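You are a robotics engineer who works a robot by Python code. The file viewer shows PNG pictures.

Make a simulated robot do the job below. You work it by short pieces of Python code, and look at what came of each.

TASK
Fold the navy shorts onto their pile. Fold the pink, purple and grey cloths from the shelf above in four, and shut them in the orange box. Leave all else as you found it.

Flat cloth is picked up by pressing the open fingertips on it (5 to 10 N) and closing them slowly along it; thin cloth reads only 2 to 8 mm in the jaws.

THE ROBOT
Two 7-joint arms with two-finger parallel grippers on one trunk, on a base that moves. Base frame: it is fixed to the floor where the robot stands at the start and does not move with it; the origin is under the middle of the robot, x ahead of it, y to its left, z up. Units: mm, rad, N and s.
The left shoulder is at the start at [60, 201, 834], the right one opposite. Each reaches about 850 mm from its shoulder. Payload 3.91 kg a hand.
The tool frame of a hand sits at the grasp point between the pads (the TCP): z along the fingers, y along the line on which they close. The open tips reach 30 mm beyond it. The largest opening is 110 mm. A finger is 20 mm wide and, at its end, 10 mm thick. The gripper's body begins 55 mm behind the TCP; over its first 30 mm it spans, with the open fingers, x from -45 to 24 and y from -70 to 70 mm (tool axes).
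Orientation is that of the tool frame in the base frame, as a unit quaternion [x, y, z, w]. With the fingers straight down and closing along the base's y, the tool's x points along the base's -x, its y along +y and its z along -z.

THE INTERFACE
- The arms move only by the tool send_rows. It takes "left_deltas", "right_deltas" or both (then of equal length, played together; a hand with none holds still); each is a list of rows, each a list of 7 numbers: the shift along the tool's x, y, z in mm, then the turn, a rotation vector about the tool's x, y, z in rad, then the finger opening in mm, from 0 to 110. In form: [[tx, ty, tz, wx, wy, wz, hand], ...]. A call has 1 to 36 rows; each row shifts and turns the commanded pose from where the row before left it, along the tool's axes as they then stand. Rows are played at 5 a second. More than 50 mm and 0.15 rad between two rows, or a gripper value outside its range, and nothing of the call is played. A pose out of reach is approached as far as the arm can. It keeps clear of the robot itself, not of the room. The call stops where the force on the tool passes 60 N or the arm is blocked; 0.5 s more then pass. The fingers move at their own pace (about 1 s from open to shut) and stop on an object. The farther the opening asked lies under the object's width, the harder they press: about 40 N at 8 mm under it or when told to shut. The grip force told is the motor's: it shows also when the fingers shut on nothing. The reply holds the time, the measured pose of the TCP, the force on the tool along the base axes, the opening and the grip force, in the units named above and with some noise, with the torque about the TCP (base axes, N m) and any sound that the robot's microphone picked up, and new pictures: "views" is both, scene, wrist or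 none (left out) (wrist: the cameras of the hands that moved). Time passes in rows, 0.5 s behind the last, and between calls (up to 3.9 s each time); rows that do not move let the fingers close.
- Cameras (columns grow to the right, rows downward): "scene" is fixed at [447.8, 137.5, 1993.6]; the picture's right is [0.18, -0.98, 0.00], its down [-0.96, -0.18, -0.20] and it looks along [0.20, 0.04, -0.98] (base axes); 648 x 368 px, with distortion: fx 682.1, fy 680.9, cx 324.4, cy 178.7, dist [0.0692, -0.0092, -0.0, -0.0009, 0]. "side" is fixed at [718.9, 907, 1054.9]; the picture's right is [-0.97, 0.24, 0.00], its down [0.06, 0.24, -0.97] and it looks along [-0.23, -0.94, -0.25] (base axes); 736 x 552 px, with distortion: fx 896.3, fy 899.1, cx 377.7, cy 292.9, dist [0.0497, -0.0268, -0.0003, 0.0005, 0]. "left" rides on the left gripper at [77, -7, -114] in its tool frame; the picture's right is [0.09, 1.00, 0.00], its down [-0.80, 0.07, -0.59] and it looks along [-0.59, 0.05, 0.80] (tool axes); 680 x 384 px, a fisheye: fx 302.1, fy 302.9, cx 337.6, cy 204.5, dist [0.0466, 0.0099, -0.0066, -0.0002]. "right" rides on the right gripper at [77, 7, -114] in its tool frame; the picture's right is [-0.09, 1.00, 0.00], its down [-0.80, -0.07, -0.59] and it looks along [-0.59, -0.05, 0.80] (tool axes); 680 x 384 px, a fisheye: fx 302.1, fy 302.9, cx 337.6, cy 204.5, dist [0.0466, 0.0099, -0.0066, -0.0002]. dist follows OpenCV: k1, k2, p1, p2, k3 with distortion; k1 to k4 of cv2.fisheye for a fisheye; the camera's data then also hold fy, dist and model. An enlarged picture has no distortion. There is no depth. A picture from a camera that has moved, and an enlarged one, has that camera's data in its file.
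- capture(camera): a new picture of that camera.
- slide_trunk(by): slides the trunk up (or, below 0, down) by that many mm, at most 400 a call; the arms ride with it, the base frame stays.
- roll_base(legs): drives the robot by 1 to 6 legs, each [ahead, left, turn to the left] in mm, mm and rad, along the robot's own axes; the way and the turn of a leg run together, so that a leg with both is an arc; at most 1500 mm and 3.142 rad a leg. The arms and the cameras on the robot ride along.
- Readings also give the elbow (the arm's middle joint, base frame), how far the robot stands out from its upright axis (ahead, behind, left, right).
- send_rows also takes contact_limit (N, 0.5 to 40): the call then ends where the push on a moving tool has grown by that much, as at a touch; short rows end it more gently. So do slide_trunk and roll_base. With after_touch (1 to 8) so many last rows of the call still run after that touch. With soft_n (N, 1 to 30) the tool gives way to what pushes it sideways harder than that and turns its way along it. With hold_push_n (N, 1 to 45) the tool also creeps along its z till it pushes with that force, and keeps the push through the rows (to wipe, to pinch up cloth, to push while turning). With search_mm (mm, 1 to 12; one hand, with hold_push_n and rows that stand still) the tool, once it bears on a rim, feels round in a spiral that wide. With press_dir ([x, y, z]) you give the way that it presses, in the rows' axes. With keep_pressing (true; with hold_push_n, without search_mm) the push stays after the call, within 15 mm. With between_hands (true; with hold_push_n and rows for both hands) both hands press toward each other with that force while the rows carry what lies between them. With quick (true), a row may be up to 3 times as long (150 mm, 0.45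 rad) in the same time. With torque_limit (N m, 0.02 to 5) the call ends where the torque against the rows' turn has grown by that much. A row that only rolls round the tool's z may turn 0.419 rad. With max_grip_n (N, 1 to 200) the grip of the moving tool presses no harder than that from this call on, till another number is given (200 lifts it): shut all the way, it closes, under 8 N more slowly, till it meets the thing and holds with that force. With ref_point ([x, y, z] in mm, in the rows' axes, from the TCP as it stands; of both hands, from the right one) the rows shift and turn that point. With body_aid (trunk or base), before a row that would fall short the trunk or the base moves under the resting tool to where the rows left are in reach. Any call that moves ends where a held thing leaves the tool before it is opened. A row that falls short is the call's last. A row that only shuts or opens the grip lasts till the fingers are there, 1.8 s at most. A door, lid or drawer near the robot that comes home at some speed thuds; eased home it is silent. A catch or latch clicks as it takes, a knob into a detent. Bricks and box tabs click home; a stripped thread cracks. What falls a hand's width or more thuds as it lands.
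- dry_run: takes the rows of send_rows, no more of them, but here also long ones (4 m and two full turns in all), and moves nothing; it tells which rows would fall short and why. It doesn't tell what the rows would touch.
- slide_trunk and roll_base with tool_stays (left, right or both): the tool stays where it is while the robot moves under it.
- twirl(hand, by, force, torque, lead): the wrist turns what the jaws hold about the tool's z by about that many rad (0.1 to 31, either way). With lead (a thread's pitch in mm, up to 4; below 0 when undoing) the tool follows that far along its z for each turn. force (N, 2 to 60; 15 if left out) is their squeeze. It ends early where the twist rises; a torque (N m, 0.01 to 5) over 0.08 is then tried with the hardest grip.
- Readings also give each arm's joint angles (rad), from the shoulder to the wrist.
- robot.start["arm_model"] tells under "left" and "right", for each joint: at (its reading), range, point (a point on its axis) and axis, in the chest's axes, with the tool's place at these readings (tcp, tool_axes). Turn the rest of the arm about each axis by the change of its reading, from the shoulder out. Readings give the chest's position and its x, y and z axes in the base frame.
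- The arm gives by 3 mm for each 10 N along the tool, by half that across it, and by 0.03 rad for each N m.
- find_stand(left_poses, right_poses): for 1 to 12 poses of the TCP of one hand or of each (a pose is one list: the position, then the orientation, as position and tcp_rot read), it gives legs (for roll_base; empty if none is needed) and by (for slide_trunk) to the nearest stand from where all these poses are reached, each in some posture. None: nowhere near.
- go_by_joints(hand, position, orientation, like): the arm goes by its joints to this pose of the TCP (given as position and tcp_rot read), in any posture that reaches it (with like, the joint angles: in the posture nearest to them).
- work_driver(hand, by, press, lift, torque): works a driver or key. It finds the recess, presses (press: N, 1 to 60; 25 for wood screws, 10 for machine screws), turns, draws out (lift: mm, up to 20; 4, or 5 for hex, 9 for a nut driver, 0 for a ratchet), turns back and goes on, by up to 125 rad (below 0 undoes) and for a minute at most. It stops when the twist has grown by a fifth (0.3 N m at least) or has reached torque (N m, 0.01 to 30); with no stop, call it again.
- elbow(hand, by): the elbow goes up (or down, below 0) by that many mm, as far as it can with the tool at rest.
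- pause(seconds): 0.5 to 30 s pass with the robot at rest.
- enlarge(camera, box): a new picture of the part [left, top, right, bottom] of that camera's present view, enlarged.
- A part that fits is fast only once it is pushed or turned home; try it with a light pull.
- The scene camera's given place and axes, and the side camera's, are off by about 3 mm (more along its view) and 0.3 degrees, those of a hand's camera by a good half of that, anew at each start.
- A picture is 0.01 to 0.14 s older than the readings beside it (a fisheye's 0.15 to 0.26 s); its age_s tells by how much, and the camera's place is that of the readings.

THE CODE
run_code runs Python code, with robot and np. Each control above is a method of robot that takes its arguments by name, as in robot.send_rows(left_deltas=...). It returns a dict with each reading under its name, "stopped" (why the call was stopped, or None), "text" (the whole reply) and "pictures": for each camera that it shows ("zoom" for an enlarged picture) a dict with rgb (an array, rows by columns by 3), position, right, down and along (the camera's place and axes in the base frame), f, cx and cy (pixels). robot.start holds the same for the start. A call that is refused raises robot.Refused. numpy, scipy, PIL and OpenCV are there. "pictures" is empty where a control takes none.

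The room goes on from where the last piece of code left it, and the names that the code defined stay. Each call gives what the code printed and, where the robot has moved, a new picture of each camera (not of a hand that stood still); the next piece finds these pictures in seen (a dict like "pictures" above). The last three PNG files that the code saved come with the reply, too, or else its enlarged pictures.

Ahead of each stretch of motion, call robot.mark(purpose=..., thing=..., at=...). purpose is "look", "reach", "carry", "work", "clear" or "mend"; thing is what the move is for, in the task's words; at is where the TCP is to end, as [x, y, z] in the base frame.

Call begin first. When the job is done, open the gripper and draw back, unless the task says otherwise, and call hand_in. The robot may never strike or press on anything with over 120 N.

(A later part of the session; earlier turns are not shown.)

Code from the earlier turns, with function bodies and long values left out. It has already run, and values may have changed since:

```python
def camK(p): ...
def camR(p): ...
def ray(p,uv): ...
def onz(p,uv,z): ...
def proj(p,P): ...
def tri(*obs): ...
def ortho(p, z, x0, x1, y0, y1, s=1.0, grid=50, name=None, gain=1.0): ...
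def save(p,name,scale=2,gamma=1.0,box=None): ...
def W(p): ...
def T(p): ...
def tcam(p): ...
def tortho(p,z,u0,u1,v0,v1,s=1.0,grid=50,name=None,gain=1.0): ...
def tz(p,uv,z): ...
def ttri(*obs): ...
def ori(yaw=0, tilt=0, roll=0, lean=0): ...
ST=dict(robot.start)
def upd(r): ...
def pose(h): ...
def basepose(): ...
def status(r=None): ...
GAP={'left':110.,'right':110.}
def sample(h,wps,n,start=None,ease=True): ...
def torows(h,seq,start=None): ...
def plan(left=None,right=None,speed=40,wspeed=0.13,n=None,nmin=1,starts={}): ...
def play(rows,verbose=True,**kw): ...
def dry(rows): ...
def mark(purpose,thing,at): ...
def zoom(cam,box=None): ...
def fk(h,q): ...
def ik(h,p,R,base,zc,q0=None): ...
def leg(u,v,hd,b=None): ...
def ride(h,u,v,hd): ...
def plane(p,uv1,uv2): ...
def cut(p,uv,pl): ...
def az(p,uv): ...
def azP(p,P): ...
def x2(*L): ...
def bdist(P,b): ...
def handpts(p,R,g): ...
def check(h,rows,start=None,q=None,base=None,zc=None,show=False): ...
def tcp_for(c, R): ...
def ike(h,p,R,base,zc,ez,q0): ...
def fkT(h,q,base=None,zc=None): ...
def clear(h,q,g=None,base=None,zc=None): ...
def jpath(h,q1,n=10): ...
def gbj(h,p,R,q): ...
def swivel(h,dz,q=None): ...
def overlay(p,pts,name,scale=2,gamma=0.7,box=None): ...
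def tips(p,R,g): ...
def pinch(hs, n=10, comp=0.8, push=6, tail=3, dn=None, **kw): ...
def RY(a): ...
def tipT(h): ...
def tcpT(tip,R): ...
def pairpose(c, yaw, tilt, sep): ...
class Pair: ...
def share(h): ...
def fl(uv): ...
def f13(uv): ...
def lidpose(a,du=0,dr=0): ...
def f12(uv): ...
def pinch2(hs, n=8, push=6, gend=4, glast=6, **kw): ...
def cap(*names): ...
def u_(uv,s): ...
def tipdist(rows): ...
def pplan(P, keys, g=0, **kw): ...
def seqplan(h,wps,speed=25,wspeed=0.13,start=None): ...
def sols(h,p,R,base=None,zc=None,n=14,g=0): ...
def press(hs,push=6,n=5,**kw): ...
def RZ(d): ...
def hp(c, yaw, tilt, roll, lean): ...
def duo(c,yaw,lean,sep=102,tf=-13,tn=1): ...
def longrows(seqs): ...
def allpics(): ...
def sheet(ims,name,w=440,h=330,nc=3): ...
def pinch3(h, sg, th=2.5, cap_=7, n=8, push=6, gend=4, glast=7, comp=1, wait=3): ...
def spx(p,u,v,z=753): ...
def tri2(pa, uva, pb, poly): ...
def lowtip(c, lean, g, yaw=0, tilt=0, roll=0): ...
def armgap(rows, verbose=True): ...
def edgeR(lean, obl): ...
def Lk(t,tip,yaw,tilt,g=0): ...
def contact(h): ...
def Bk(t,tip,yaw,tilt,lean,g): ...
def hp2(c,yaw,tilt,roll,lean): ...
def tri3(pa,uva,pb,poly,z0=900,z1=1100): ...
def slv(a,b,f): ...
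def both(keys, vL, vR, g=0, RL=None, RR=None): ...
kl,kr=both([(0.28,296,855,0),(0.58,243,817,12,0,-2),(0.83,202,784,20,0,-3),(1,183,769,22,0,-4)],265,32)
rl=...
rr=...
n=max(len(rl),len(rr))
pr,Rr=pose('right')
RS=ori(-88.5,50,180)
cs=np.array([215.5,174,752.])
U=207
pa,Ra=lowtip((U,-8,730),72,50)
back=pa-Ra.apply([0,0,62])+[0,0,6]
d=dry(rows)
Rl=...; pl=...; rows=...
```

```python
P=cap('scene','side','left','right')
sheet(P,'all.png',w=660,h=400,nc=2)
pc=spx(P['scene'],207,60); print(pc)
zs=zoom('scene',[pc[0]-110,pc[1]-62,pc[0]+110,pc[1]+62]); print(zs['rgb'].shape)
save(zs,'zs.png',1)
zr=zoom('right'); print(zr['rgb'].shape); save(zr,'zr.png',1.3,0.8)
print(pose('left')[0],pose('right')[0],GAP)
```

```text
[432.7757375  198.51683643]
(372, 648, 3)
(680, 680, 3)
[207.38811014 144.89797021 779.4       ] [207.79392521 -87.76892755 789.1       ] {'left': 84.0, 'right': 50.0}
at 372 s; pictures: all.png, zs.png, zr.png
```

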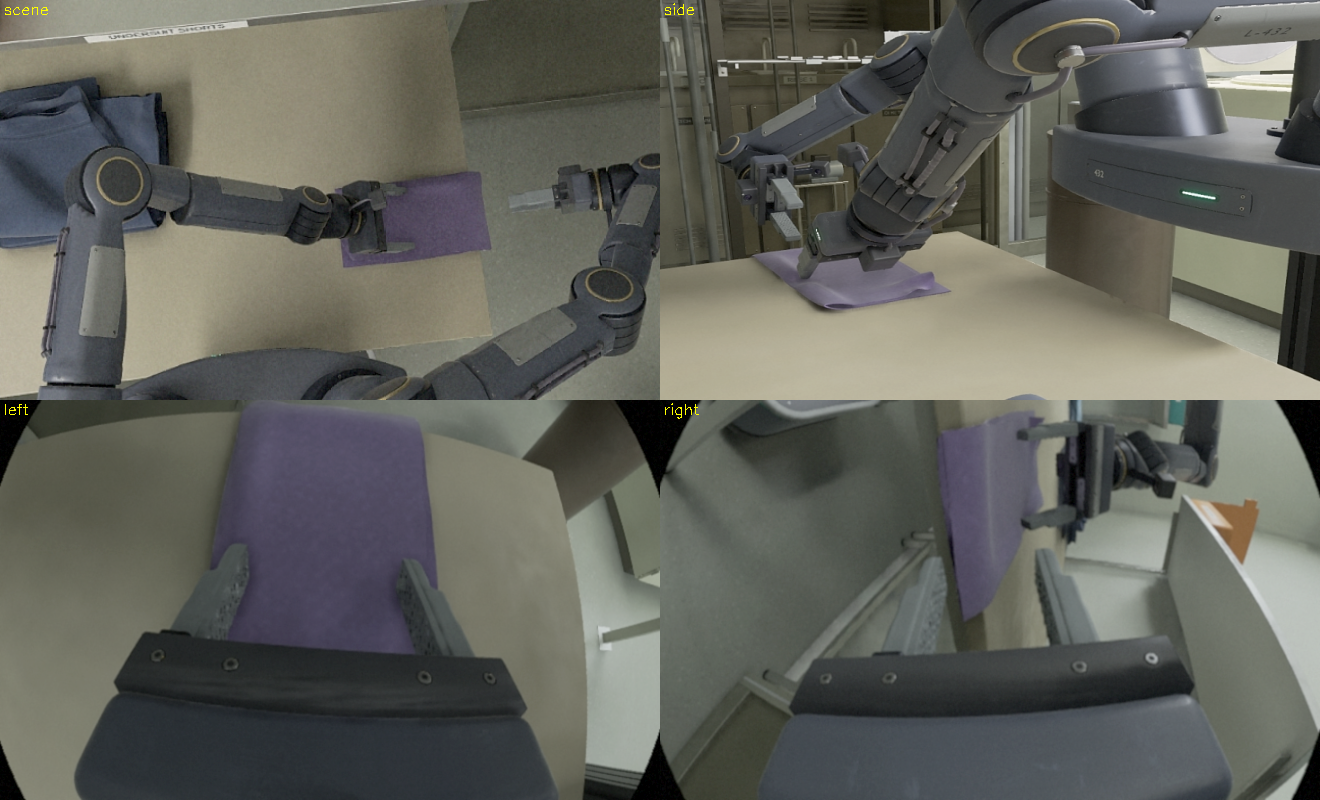

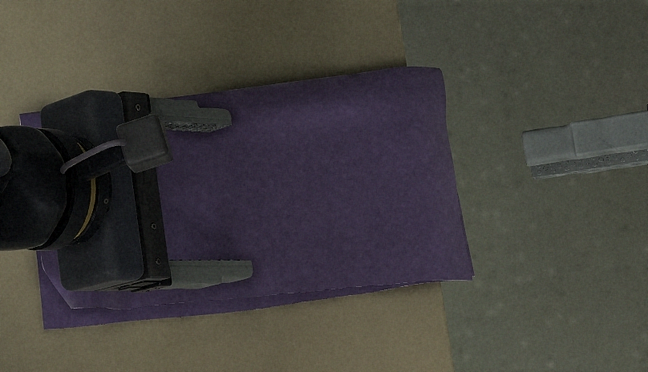

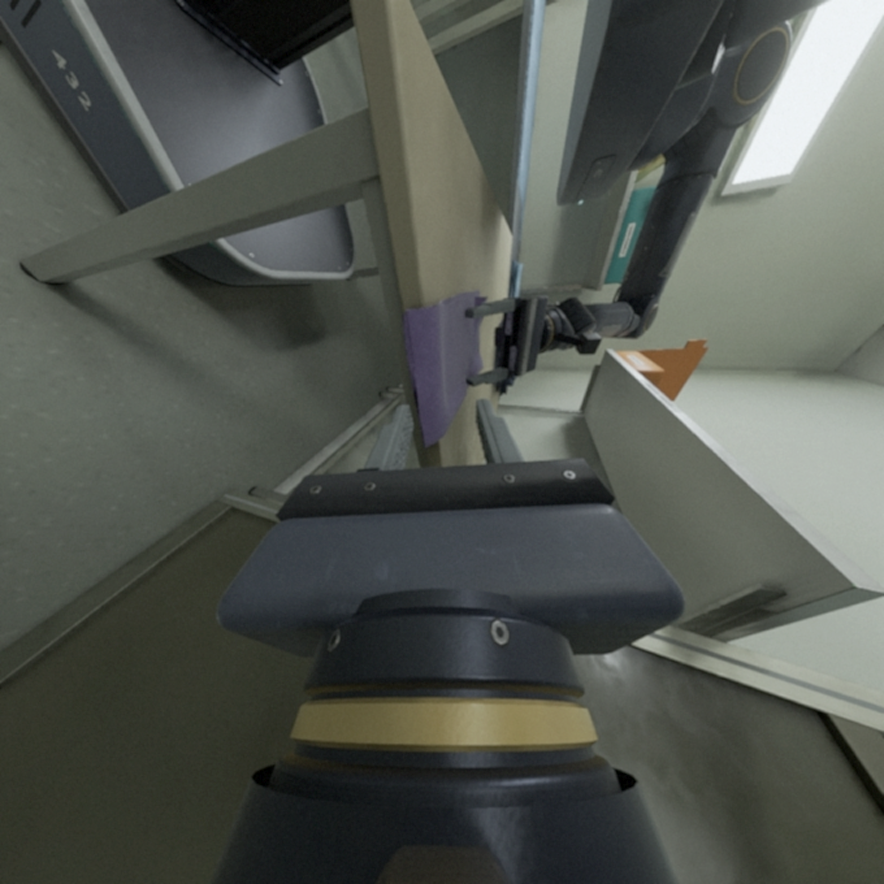

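```python
zr=zoom('right',[260,0,420,230]); print(zr['rgb'].shape); save(zr,'zr.png',1.5,0.8)
zl=zoom('left',[200,0,470,150]); save(zl,'zl.png',1.5,0.8)
```

```text
(680, 680, 3)
at 372 s; pictures: zr.png, zl.png
```

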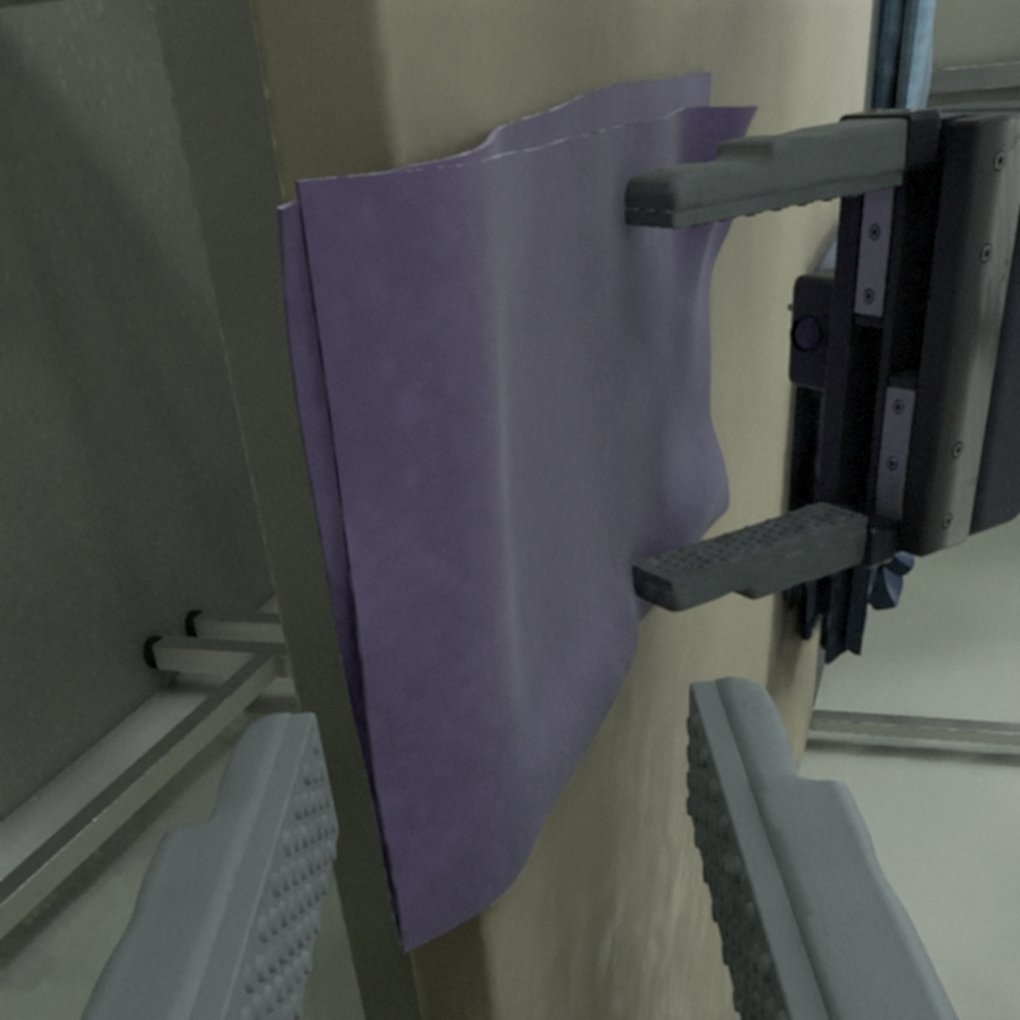

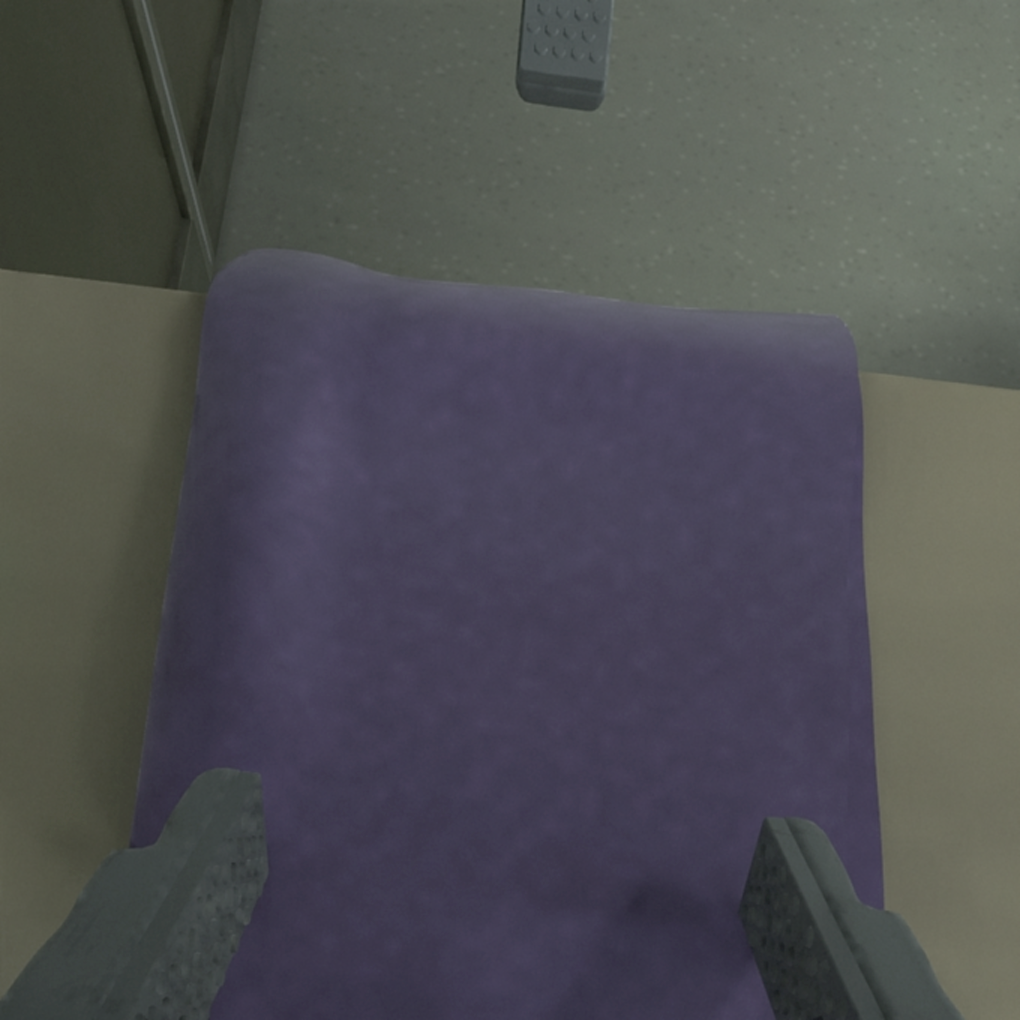

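```python
A=np.array
print(ttri((zr,A([299,181])/1.5),(zs,A([472.5,274.]))))
print(ttri((zr,A([279,207])/1.5),(zs,A([472.,280.]))))
print(ttri((zr,A([406,949])/1.5),(zs,A([440.,68.]))))
for px in [(318,330),(335,450),(348,560),(365,690),(385,820)]:
    print(px,tri2(zr,A(px)/1.5,zs,[(472.5,274),(462,215),(452,150),(445,100),(441,68)]))
print(tz(zs,[(405,64),(442,285),(455,370),(397,0)],750))
print(tz(zr,A([(385,0),(388,160),(490,920),(493,1015)])/1.5,750))
print('left end',tz(zs,[(20,114),(43,328),(42,270),(72,308)],753))
print(tips(*pose('right'),50)); print(tips(*pose('left'),84))
```

```text
(array([142.7, -23.2, 744.8]), [1.7, 1.7])
(array([142.5, -23.3, 740.8]), [1.3, 1.3])
(array([277. , -23.7, 741.4]), [0.7, 0.7])
(318, 330) (array([160. , -23.1, 743.9]), np.float64(0.8))
(335, 450) (array([176.6, -23. , 743.4]), np.float64(0.0))
(348, 560) (array([194.1, -23.1, 742.5]), np.float64(0.1))
(365, 690) (array([217.8, -23.3, 741.7]), np.float64(0.5))
(385, 820) (array([244.7, -23.8, 741.6]), np.float64(0.3))
[[ 2.807e+02 -4.000e-01  7.500e+02]
 [ 1.391e+02 -2.100e+00  7.500e+02]
 [ 8.640e+01 -2.000e+00  7.500e+02]
 [ 3.228e+02 -1.700e+00  7.500e+02]]
[[121.7   2.1 750. ]
 [140.4  -3.7 750. ]
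 [286.7   2.7 750. ]
 [311.4  -2.1 750. ]]
left end [[274.7 245.4 753. ]
 [139.5 246.3 753. ]
 [175.2 242.8 753. ]
 [149.8 227.1 753. ]]
[array([[217.91838512, -67.18850167, 755.9497152 ],
       [197.91849138, -67.16640983, 755.88837447],
       [197.94411714, -70.31820018, 746.39808675],
       [217.94401087, -70.34029201, 746.45942749]]), array([[217.79025634, -51.42954995, 803.40115379],
       [197.79036261, -51.40745812, 803.33981306],
       [197.76473685, -48.25566778, 812.83010077],
       [217.76463059, -48.27775961, 812.89144151]])]
[array([[249.42821238, 128.51983919, 752.41136112],
       [249.51669374, 115.68434427, 767.74896984],
       [259.51655581, 115.7344458 , 767.73320967],
       [259.42807445, 128.56994073, 752.39560095]]), array([[165.42937098, 128.09898631, 752.54374658],
       [165.51785233, 115.26349139, 767.88135529],
       [155.51799026, 115.21338985, 767.89711547],
       [155.42950891, 128.04888478, 752.55950675]])]
at 372 s; pictures: none, as the robot has not moved
```

```python
U=208
k1=lowtip((U,-42,739),71,48); k2=lowtip((U,-7,727),71,46)
rows=plan(right=[(0.5,*k1,48),(1,*k2,46)],speed=18)
seq=[]
for f in np.arange(1,7)/6:
    g=46*(1-f); c=(U,-7-4*min(1,f*1.3),727+23*min(1,f*1.25)); seq.append((*lowtip(c,71,max(g,3)),g))
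r2=torows('right',seq,start=k2)+[[0,0,0,0,0,0,0]]
allr={'right':rows['right']+r2}
check('right',allr); d=dry(allr); armgap(allr)
if 'every row' in d['text']:
    mark('reach','purple cloth',k2[0]); r=play(rows,verbose=False); print(r['stopped'],ST['right_ft_force'])
    zr0=zoom('right',[260,0,420,230])
    if not r['stopped']:
        mark('work','purple cloth',seq[-1][0]); r=play({'right':r2})
    zr=zoom('right',[260,0,420,230]); sheet({'a':zr0,'b':zr},'zr.png',600,600,2)
```

```text
right ik err 0.0 joint margin 0.05 {'table': (-25, 4)} elbow [   5. -102. 1025.] q [ 1.25  1.5   0.7   0.72 -0.19  1.76 -0.85]
12 rows: every row is in reach
arm gap [163. 150. 135. 118. 108. 111. 114. 117. 120. 123. 125. 125.]
None [0.4, -0.2, 0.0]
stopped: None | ["right joints allow a turn about the tool's z of: [4.189, -2.443]"]
left p [207.2 144.4 779.4] z [ 0.01 -0.77 -0.64] y [-1.   -0.01 -0.  ] F [0.  1.5 4.8] gap 84.0 grip 0.1 elbow [ 234.  557. 1091.] q [-0.12  1.69  0.61  1.5   0.72 -0.13  0.89]
right p [208.3 -38.5 761.6] z [-0.    0.95 -0.32] y [0.   0.32 0.95] F [0.2 0.3 1.2] gap 2.7 grip 40.2 elbow [  -3. -103. 1020.] q [ 1.27  1.52  0.78  0.73 -0.26  1.77 -0.81]
base [-1.58671e+02  4.09307e+02 -5.00000e-03] trunk [-557.0, 33.0] out [450.0, 290.0, 290.0, 690.0] t 375.4
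at 375 s; pictures: scene, right, side, zr.png
```

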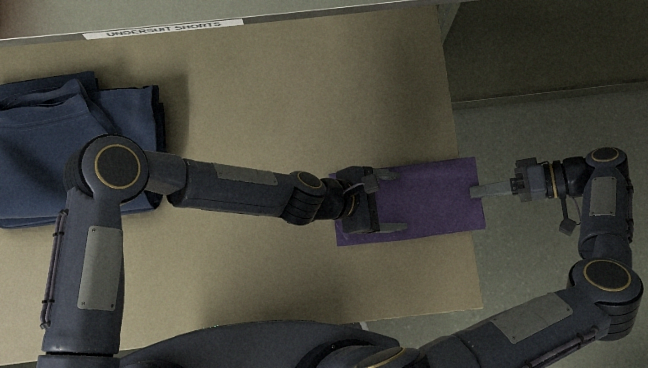

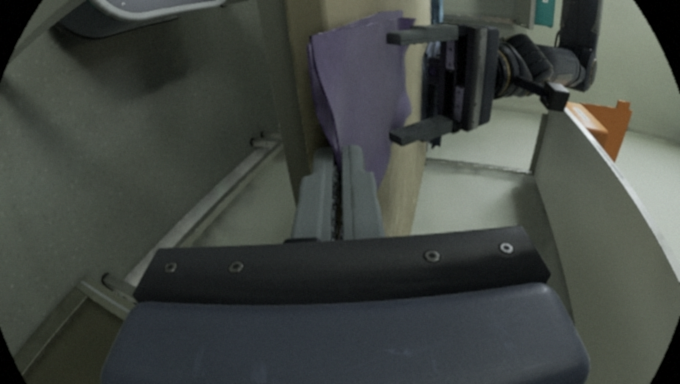

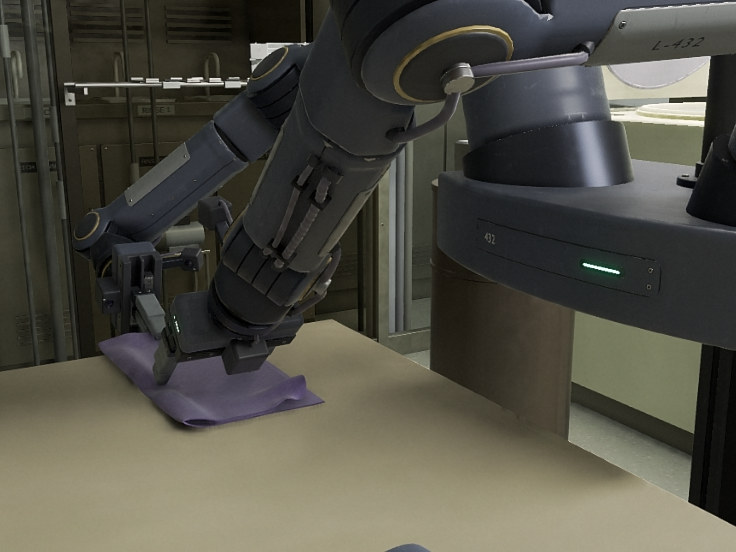

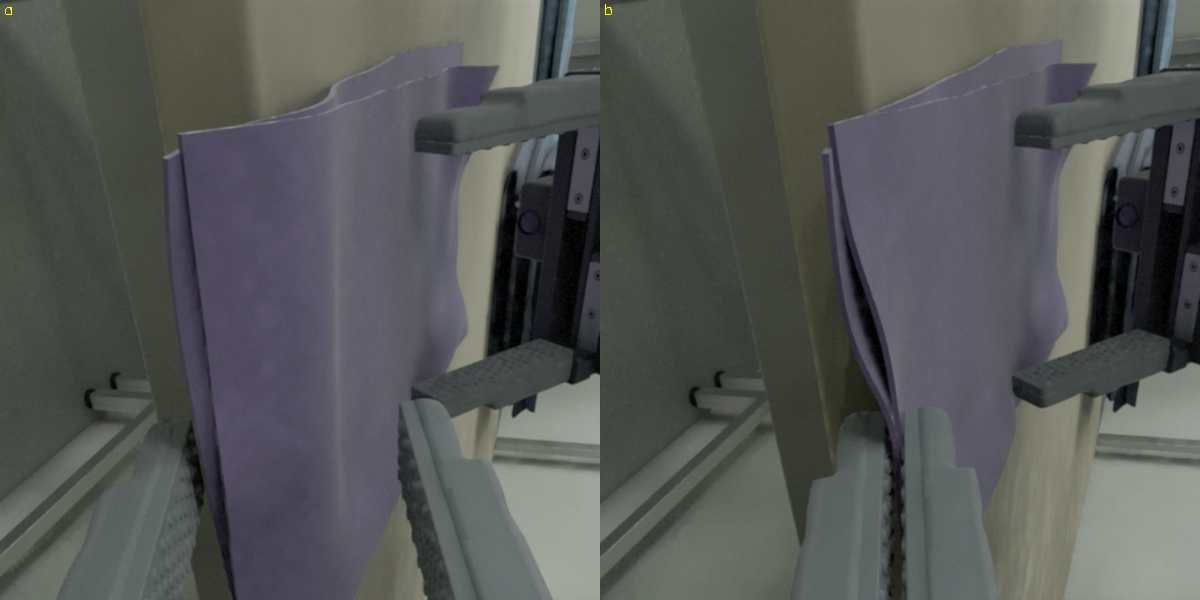

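```python
zd=zoom('side',[130,330,350,450]); save(zd,'zd.png',1.6,0.8)
pc=spx(seen['scene'],190,215); zs=zoom('scene',[pc[0]-55,pc[1]-40,pc[0]+55,pc[1]+40]); save(zs,'zs.png',1.6,0.6)
```

```text
at 376 s; pictures: zd.png, zs.png
```

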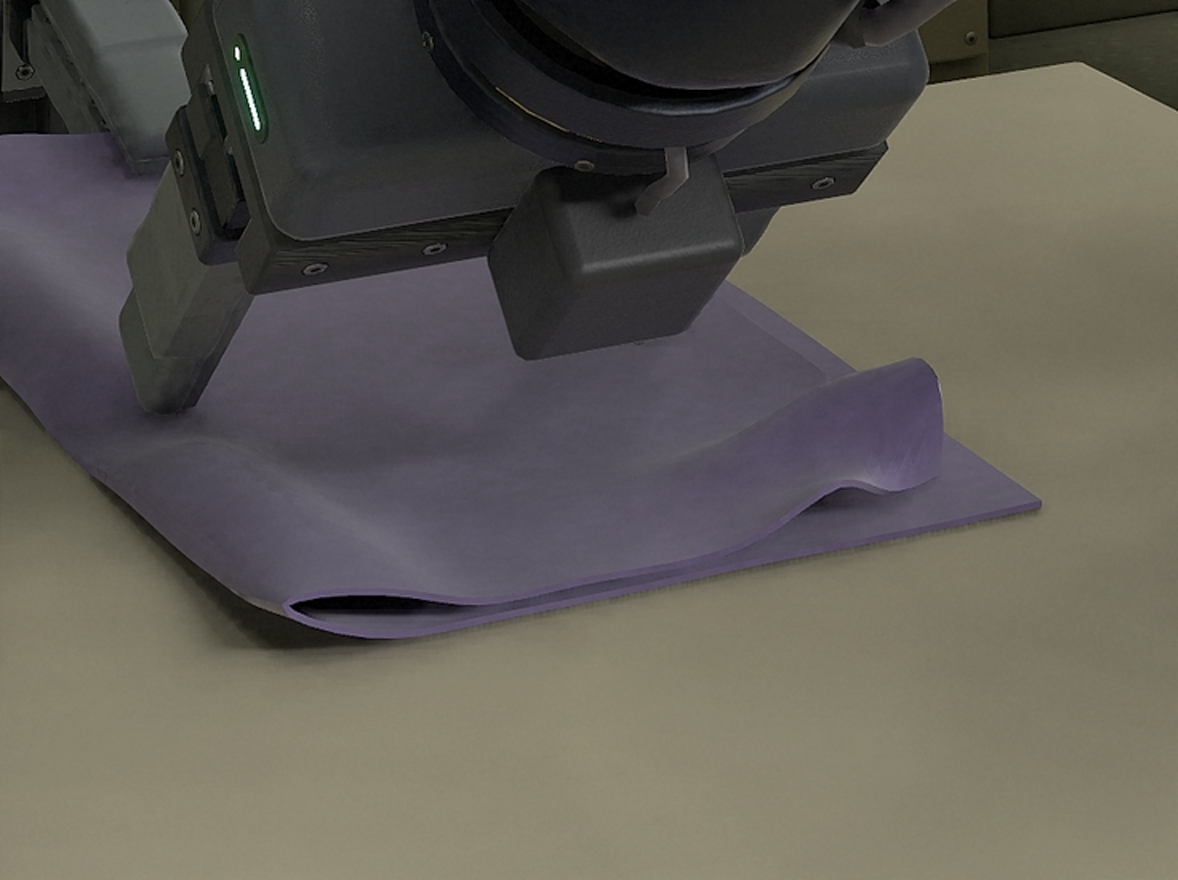

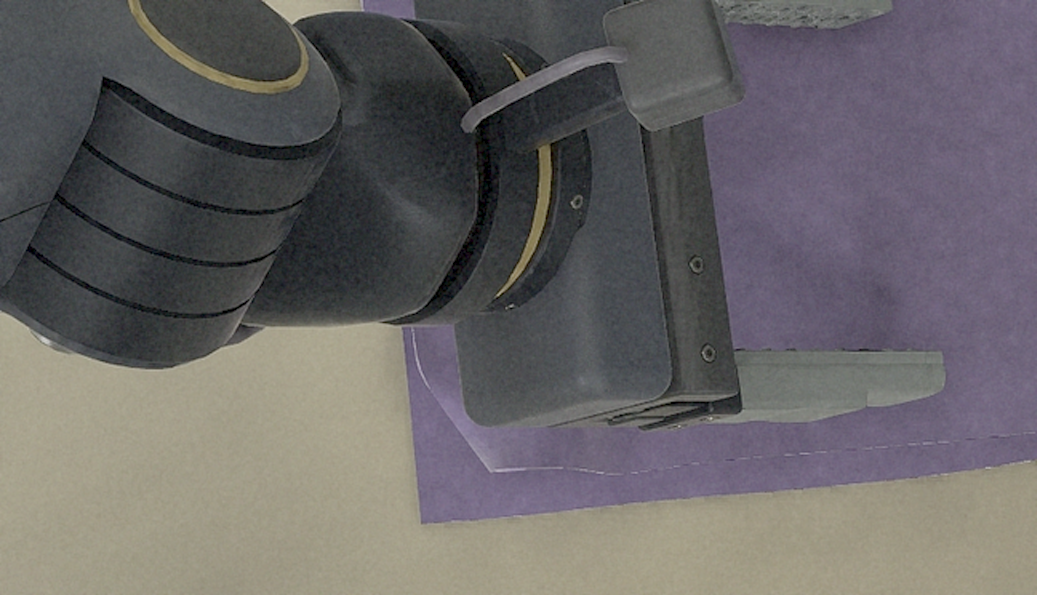

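```python
def Rk(t,v,z,lean,g=0,u=None): return (t,*hp((u or U,v,z),0,0,0,lean),g)
ks=[Rk(0.22,0,785,64),Rk(0.48,19,828,50),Rk(0.76,55,861,28),Rk(1,88,874,15)]
rows=plan(right=ks,speed=28); check('right',rows); d=dry(rows); g_=armgap(rows)
if 'every row' in d['text'] and g_>8:
    mark('work','purple cloth',ks[-1][1]); r=play(rows)
    zd=zoom('side',[60,230,360,455]); save(zd,'zd.png',1.3,0.8)
```

```text
right ik err 0.0 joint margin 0.26 {'table': (-17, 0)} elbow [  -3.  -41. 1321.] q [ 1.02  0.59  0.65  1.98 -0.66  0.74  0.04]
13 rows: every row is in reach
arm gap [123. 120. 117. 116. 115. 115. 114. 113. 102.  83.  65.  51.  45.]
stopped: None | ["right joints allow a turn about the tool's z of: [4.538, -3.491]"]
left p [207.2 144.2 779.4] z [ 0.   -0.77 -0.64] y [-1.   -0.01  0.  ] F [0.2 1.6 5.1] gap 84.0 grip 0.0 elbow [ 234.  556. 1091.] q [-0.12  1.68  0.61  1.5   0.72 -0.13  0.9 ]
right p [207.1  80.4 902.5] z [ 0.01  0.26 -0.97] y [-0.    0.97  0.26] F [-0.2  0.2 -0.6] gap 2.7 grip 40.0 elbow [  -4.  -37. 1324.] q [ 1.    0.58  0.63  1.99 -0.64  0.72  0.02]
base [-1.58671e+02  4.09307e+02 -5.00000e-03] trunk [-557.0, 33.0] out [450.0, 290.0, 290.0, 520.0] t 378.6
at 379 s; pictures: scene, right, side, zd.png
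```

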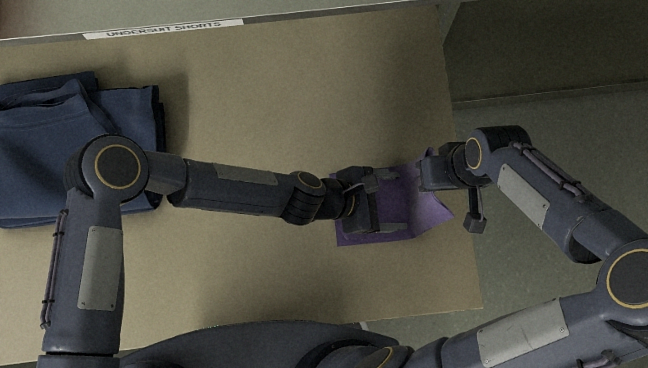

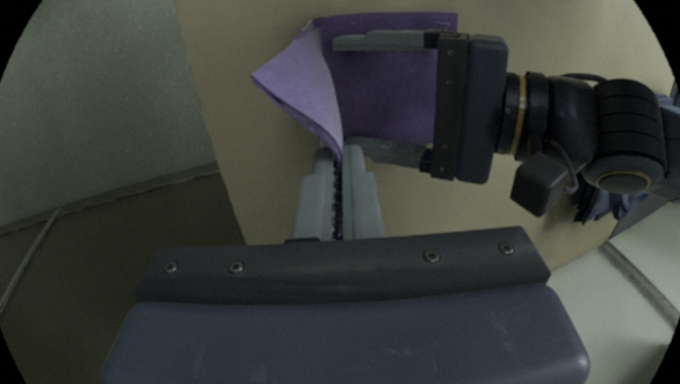

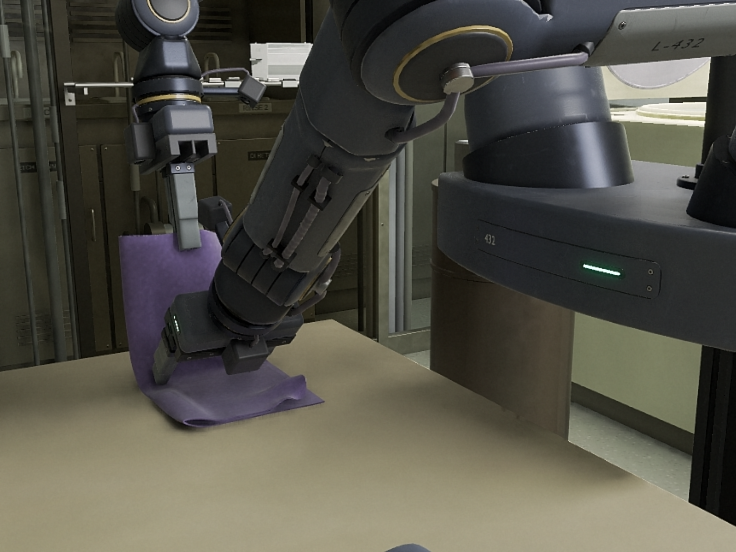

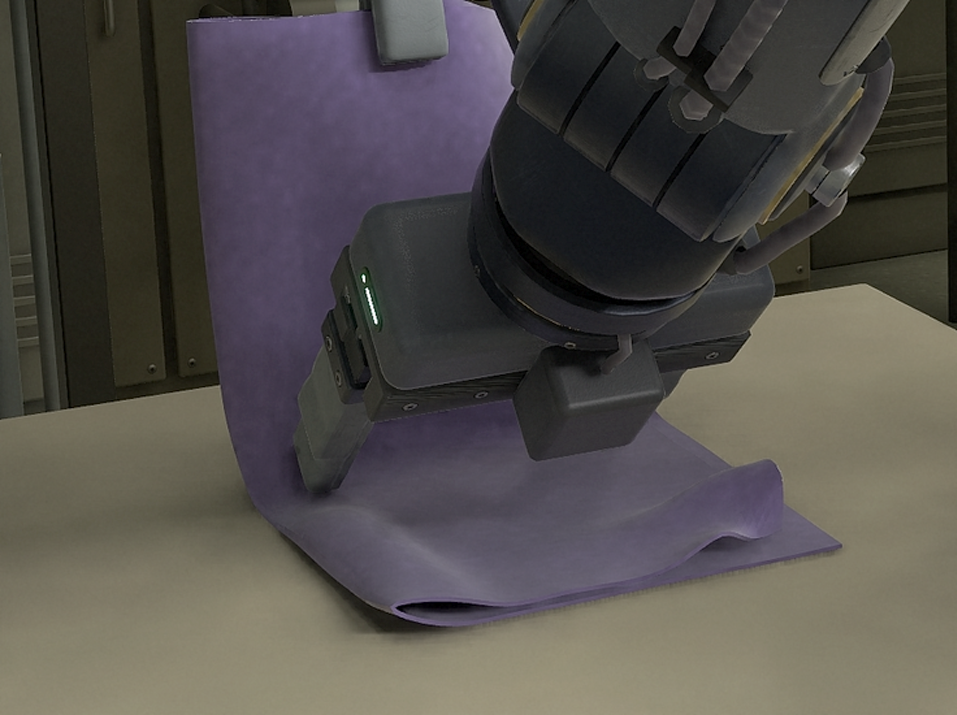

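```python
pl,Rl=pose('left')
kl=[(0.14,pl+[0,35,28],Rl,78),(0.36,pl+[0,140,65],Rl,62),(0.7,pl+[0,310,98],Rl,48),(1,pl+[0,410,110],Rl,46)]
kr=[Rk(0.12,96,874,11),Rk(0.40,146,865,-12),Rk(0.66,188,835,-31),Rk(0.87,213,797,-42),Rk(1,218,773,-45)]
rows=plan(left=kl,right=kr,speed=45); check('right',rows); check('left',rows); d=dry(rows); g_=armgap(rows)
if 'every row' in d['text'] and g_>25:
    mark('work','purple cloth',kr[-1][1]); r=play(rows)
    pc=spx(seen['scene'],207,185); zs=zoom('scene',[pc[0]-90,pc[1]-60,pc[0]+90,pc[1]+60]); save(zs,'zs.png',1.3,0.6)
    zr=zoom('right',[200,0,480,220]); save(zr,'zr.png',1.2,0.8)
```

```text
right ik err 0.0 joint margin 0.5 {'table': (45, 13)} elbow [ 221.  233. 1212.] q [-0.18  1.32  0.17  1.84 -1.36  1.29  1.62]
left ik err 0.0 joint margin 0.4 {'table': (38, 0)} elbow [  90.  831. 1285.] q [0.67 0.79 0.33 2.06 0.46 0.58 0.75]
14 rows: every row is in reach
arm gap [44. 45. 48. 58. 74. 86. 81. 78. 79. 85. 96. 93. 94. 96.]
stopped: None | ["left joints allow a turn about the tool's z of: [5.236, -2.793]", "right joints allow a turn about the tool's z of: [2.793, -4.538]"]
left p [208.6 553.2 887.9] z [ 0.   -0.77 -0.64] y [-1. -0. -0.] F [-0.2  0.3  0. ] gap 46.9 grip 0.0 elbow [  92.  830. 1285.] q [0.66 0.79 0.32 2.06 0.48 0.57 0.73]
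right p [208.3 239.1 794.1] z [-0.   -0.71 -0.71] y [-0.01  0.71 -0.71] F [-0.7  1.5  0. ] gap 2.7 grip 39.6 elbow [ 219.  240. 1216.] q [-0.21  1.32  0.14  1.84 -1.35  1.27  1.61]
base [-1.58671e+02  4.09307e+02 -5.00000e-03] trunk [-557.0, 33.0] out [450.0, 290.0, 500.0, 290.0] t 382.6
at 383 s; pictures: scene, right, left, side, zs.png, zr.png
```

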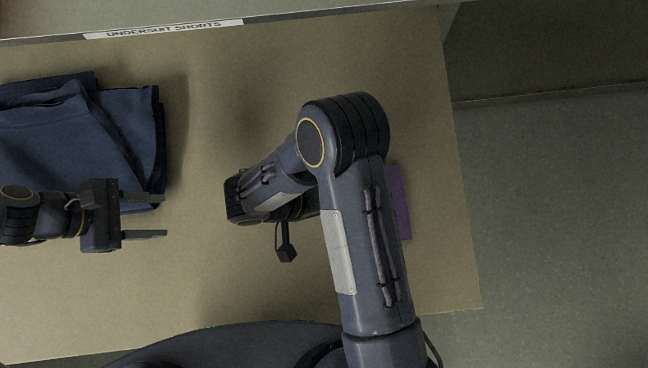

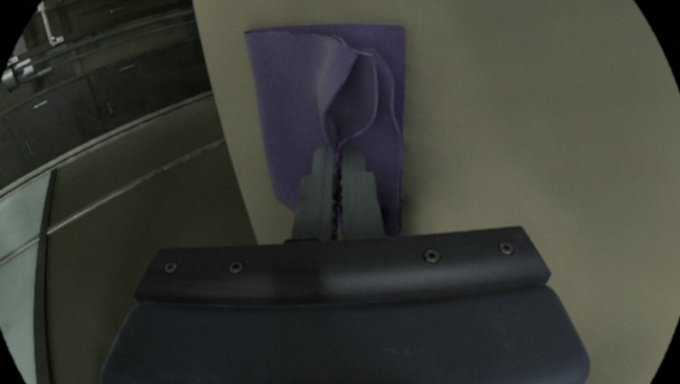

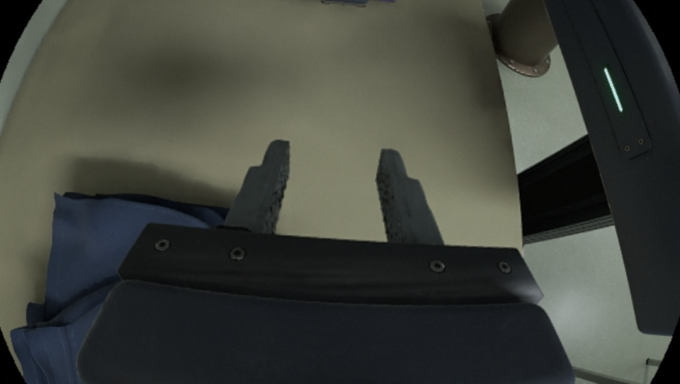

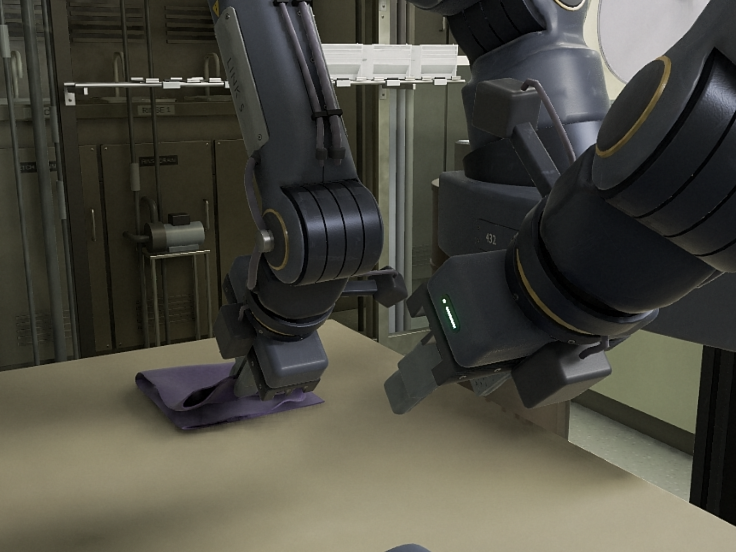

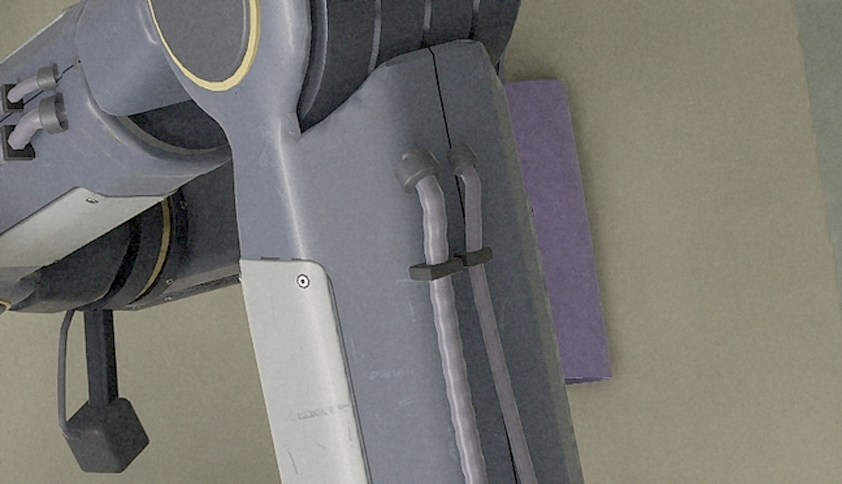

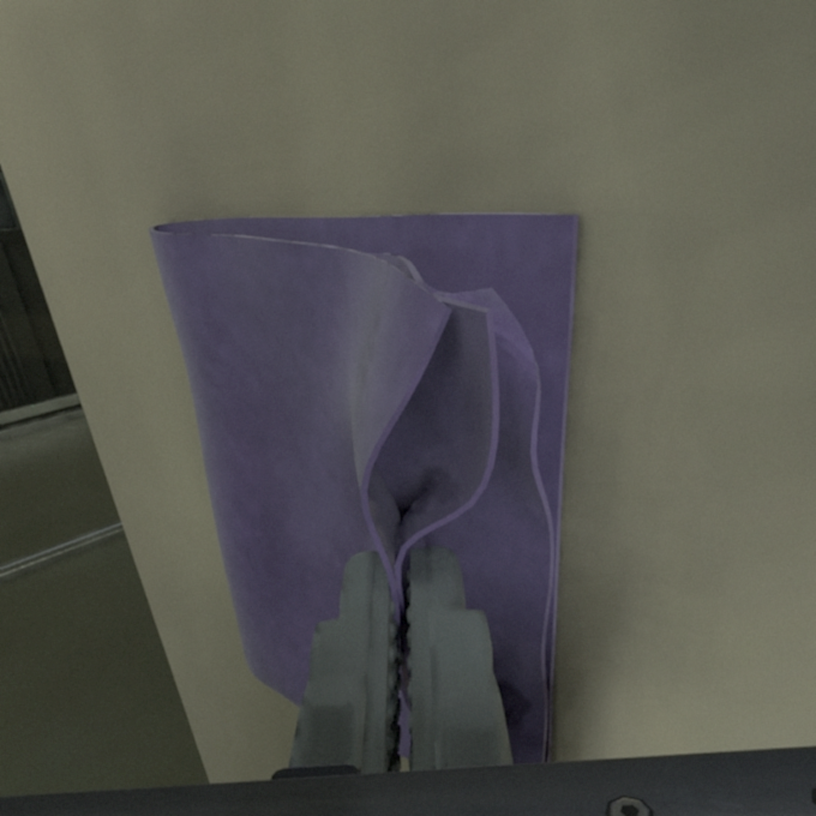

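```python
print('crease',tz(zs,A([(565,82),(612,378)])/1.3,765))
print('crease near',ttri((zs,A([612,378])/1.3),(zr,A([152,230])/1.2)))
print('bottom',tz(zr,A([(578,214),(556,600),(400,214)])/1.2,752))
for z in(765,775,785): print(z,tz(zr,A([(452,308),(490,311),(495,430),(365,490)])/1.2,z).tolist())
zd=zoom('side',[120,330,340,450]); save(zd,'zd.png',1.5,0.8)
```

```text
crease [[273.3 112.1 765. ]
 [135.9 109.2 765. ]]
crease near (array([138.8, 107.3, 751.9]), [1.5, 1.5])
bottom [[140.2 247.8 752. ]
 [212.1 247.5 752. ]
 [139.2 206.8 752. ]]
765 [[152.5, 231.3, 765.0], [152.6, 239.9, 765.0], [172.4, 240.9, 765.0], [192.1, 201.9, 765.0]]
775 [[150.5, 240.3, 775.0], [150.6, 248.1, 775.0], [168.4, 249.0, 775.0], [186.3, 213.7, 775.0]]
785 [[148.5, 249.3, 785.0], [148.6, 256.3, 785.0], [164.5, 257.1, 785.0], [180.5, 225.5, 785.0]]
at 383 s; pictures: zd.png
```

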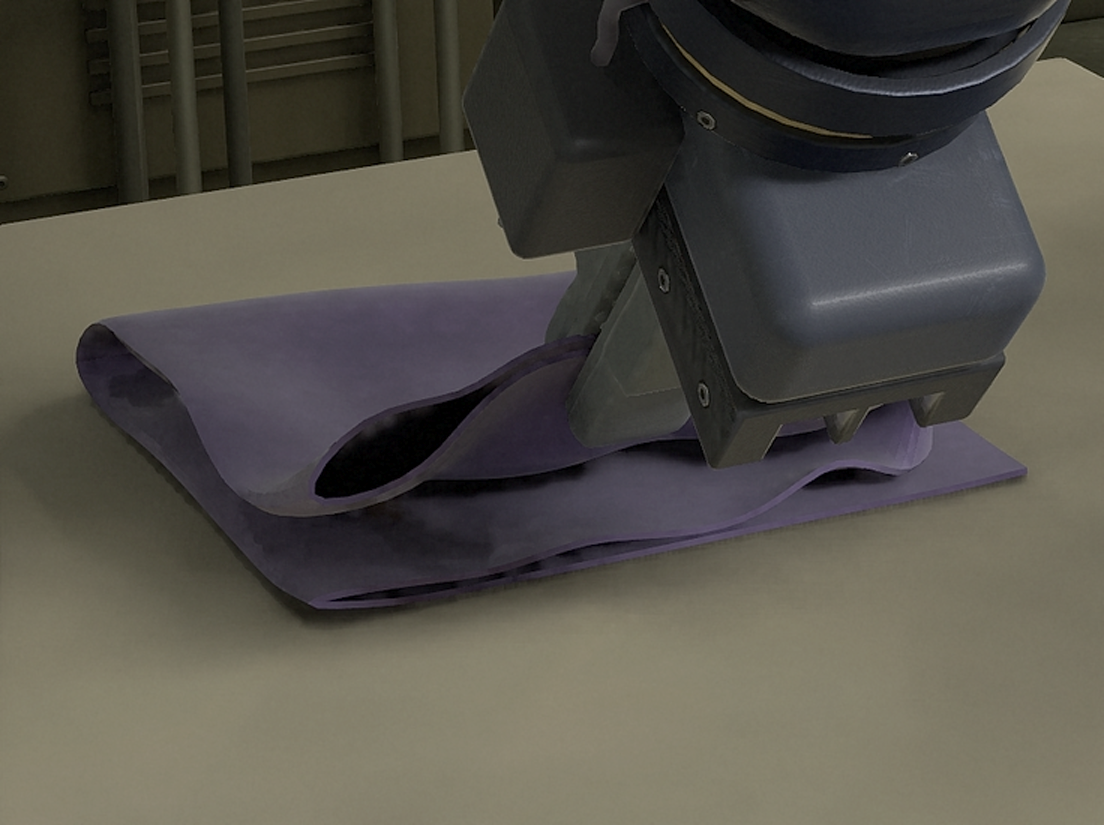

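```python
k0=hp((U,226,771),0,0,0,-45)
rows=plan(right=[(1,*k0,0)],n=2)
rows['right']+=[[0,0,0,0,0,0,14]]
g0=GAP['right']; GAP['right']=14
ks=[Rk(0.22,250,774,-45,14),Rk(0.38,268,786,-42,16),Rk(0.62,250,815,-24,26),Rk(0.85,200,812,-6,36),Rk(1,182,795,0,40)]
r2=plan(right=ks,speed=24,starts={'right':k0}); GAP['right']=g0
allr={'right':rows['right']+r2['right']}; check('right',allr); d=dry(allr); g_=armgap(allr)
if 'every row' in d['text'] and g_>25:
    mark('work','purple cloth',k0[0]); r=play(rows,verbose=False); print(r['stopped'])
    mark('reach','purple cloth',ks[-1][1]); r=play(r2)
    zd=zoom('side',[120,330,340,450]); save(zd,'zd.png',1.3,0.8)
    zr=zoom('right',[180,0,500,260]); save(zr,'zr.png',1.2,0.8)
```

```text
right ik err 0.0 joint margin 0.52 {'table': (43, 3)} elbow [ 126.   28. 1289.] q [ 0.44  0.84  0.32  2.11 -1.38  0.59  1.08]
17 rows: every row is in reach
arm gap [ 91.  88.  88.  85.  78.  71.  67.  68.  87. 115. 142. 177. 213. 243.
 262. 274. 278.]
None
stopped: None | ["right joints allow a turn about the tool's z of: [4.189, -4.014]"]
left p [208.2 552.9 887.5] z [ 0.   -0.77 -0.64] y [-1. -0. -0.] F [-0.3  0.3  0.1] gap 46.9 grip 0.1 elbow [  92.  830. 1285.] q [0.67 0.79 0.32 2.06 0.48 0.57 0.73]
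right p [207.8 181.2 825.2] z [ 0. -0. -1.] y [ 0.  1. -0.] F [-0.4  0.2 -0.3] gap 40.5 grip 0.0 elbow [ 124.   28. 1290.] q [ 0.44  0.83  0.32  2.12 -1.39  0.59  1.09]
base [-1.58671e+02  4.09307e+02 -5.00000e-03] trunk [-557.0, 33.0] out [420.0, 290.0, 500.0, 460.0] t 387.1
at 387 s; pictures: scene, right, side, zd.png, zr.png
```

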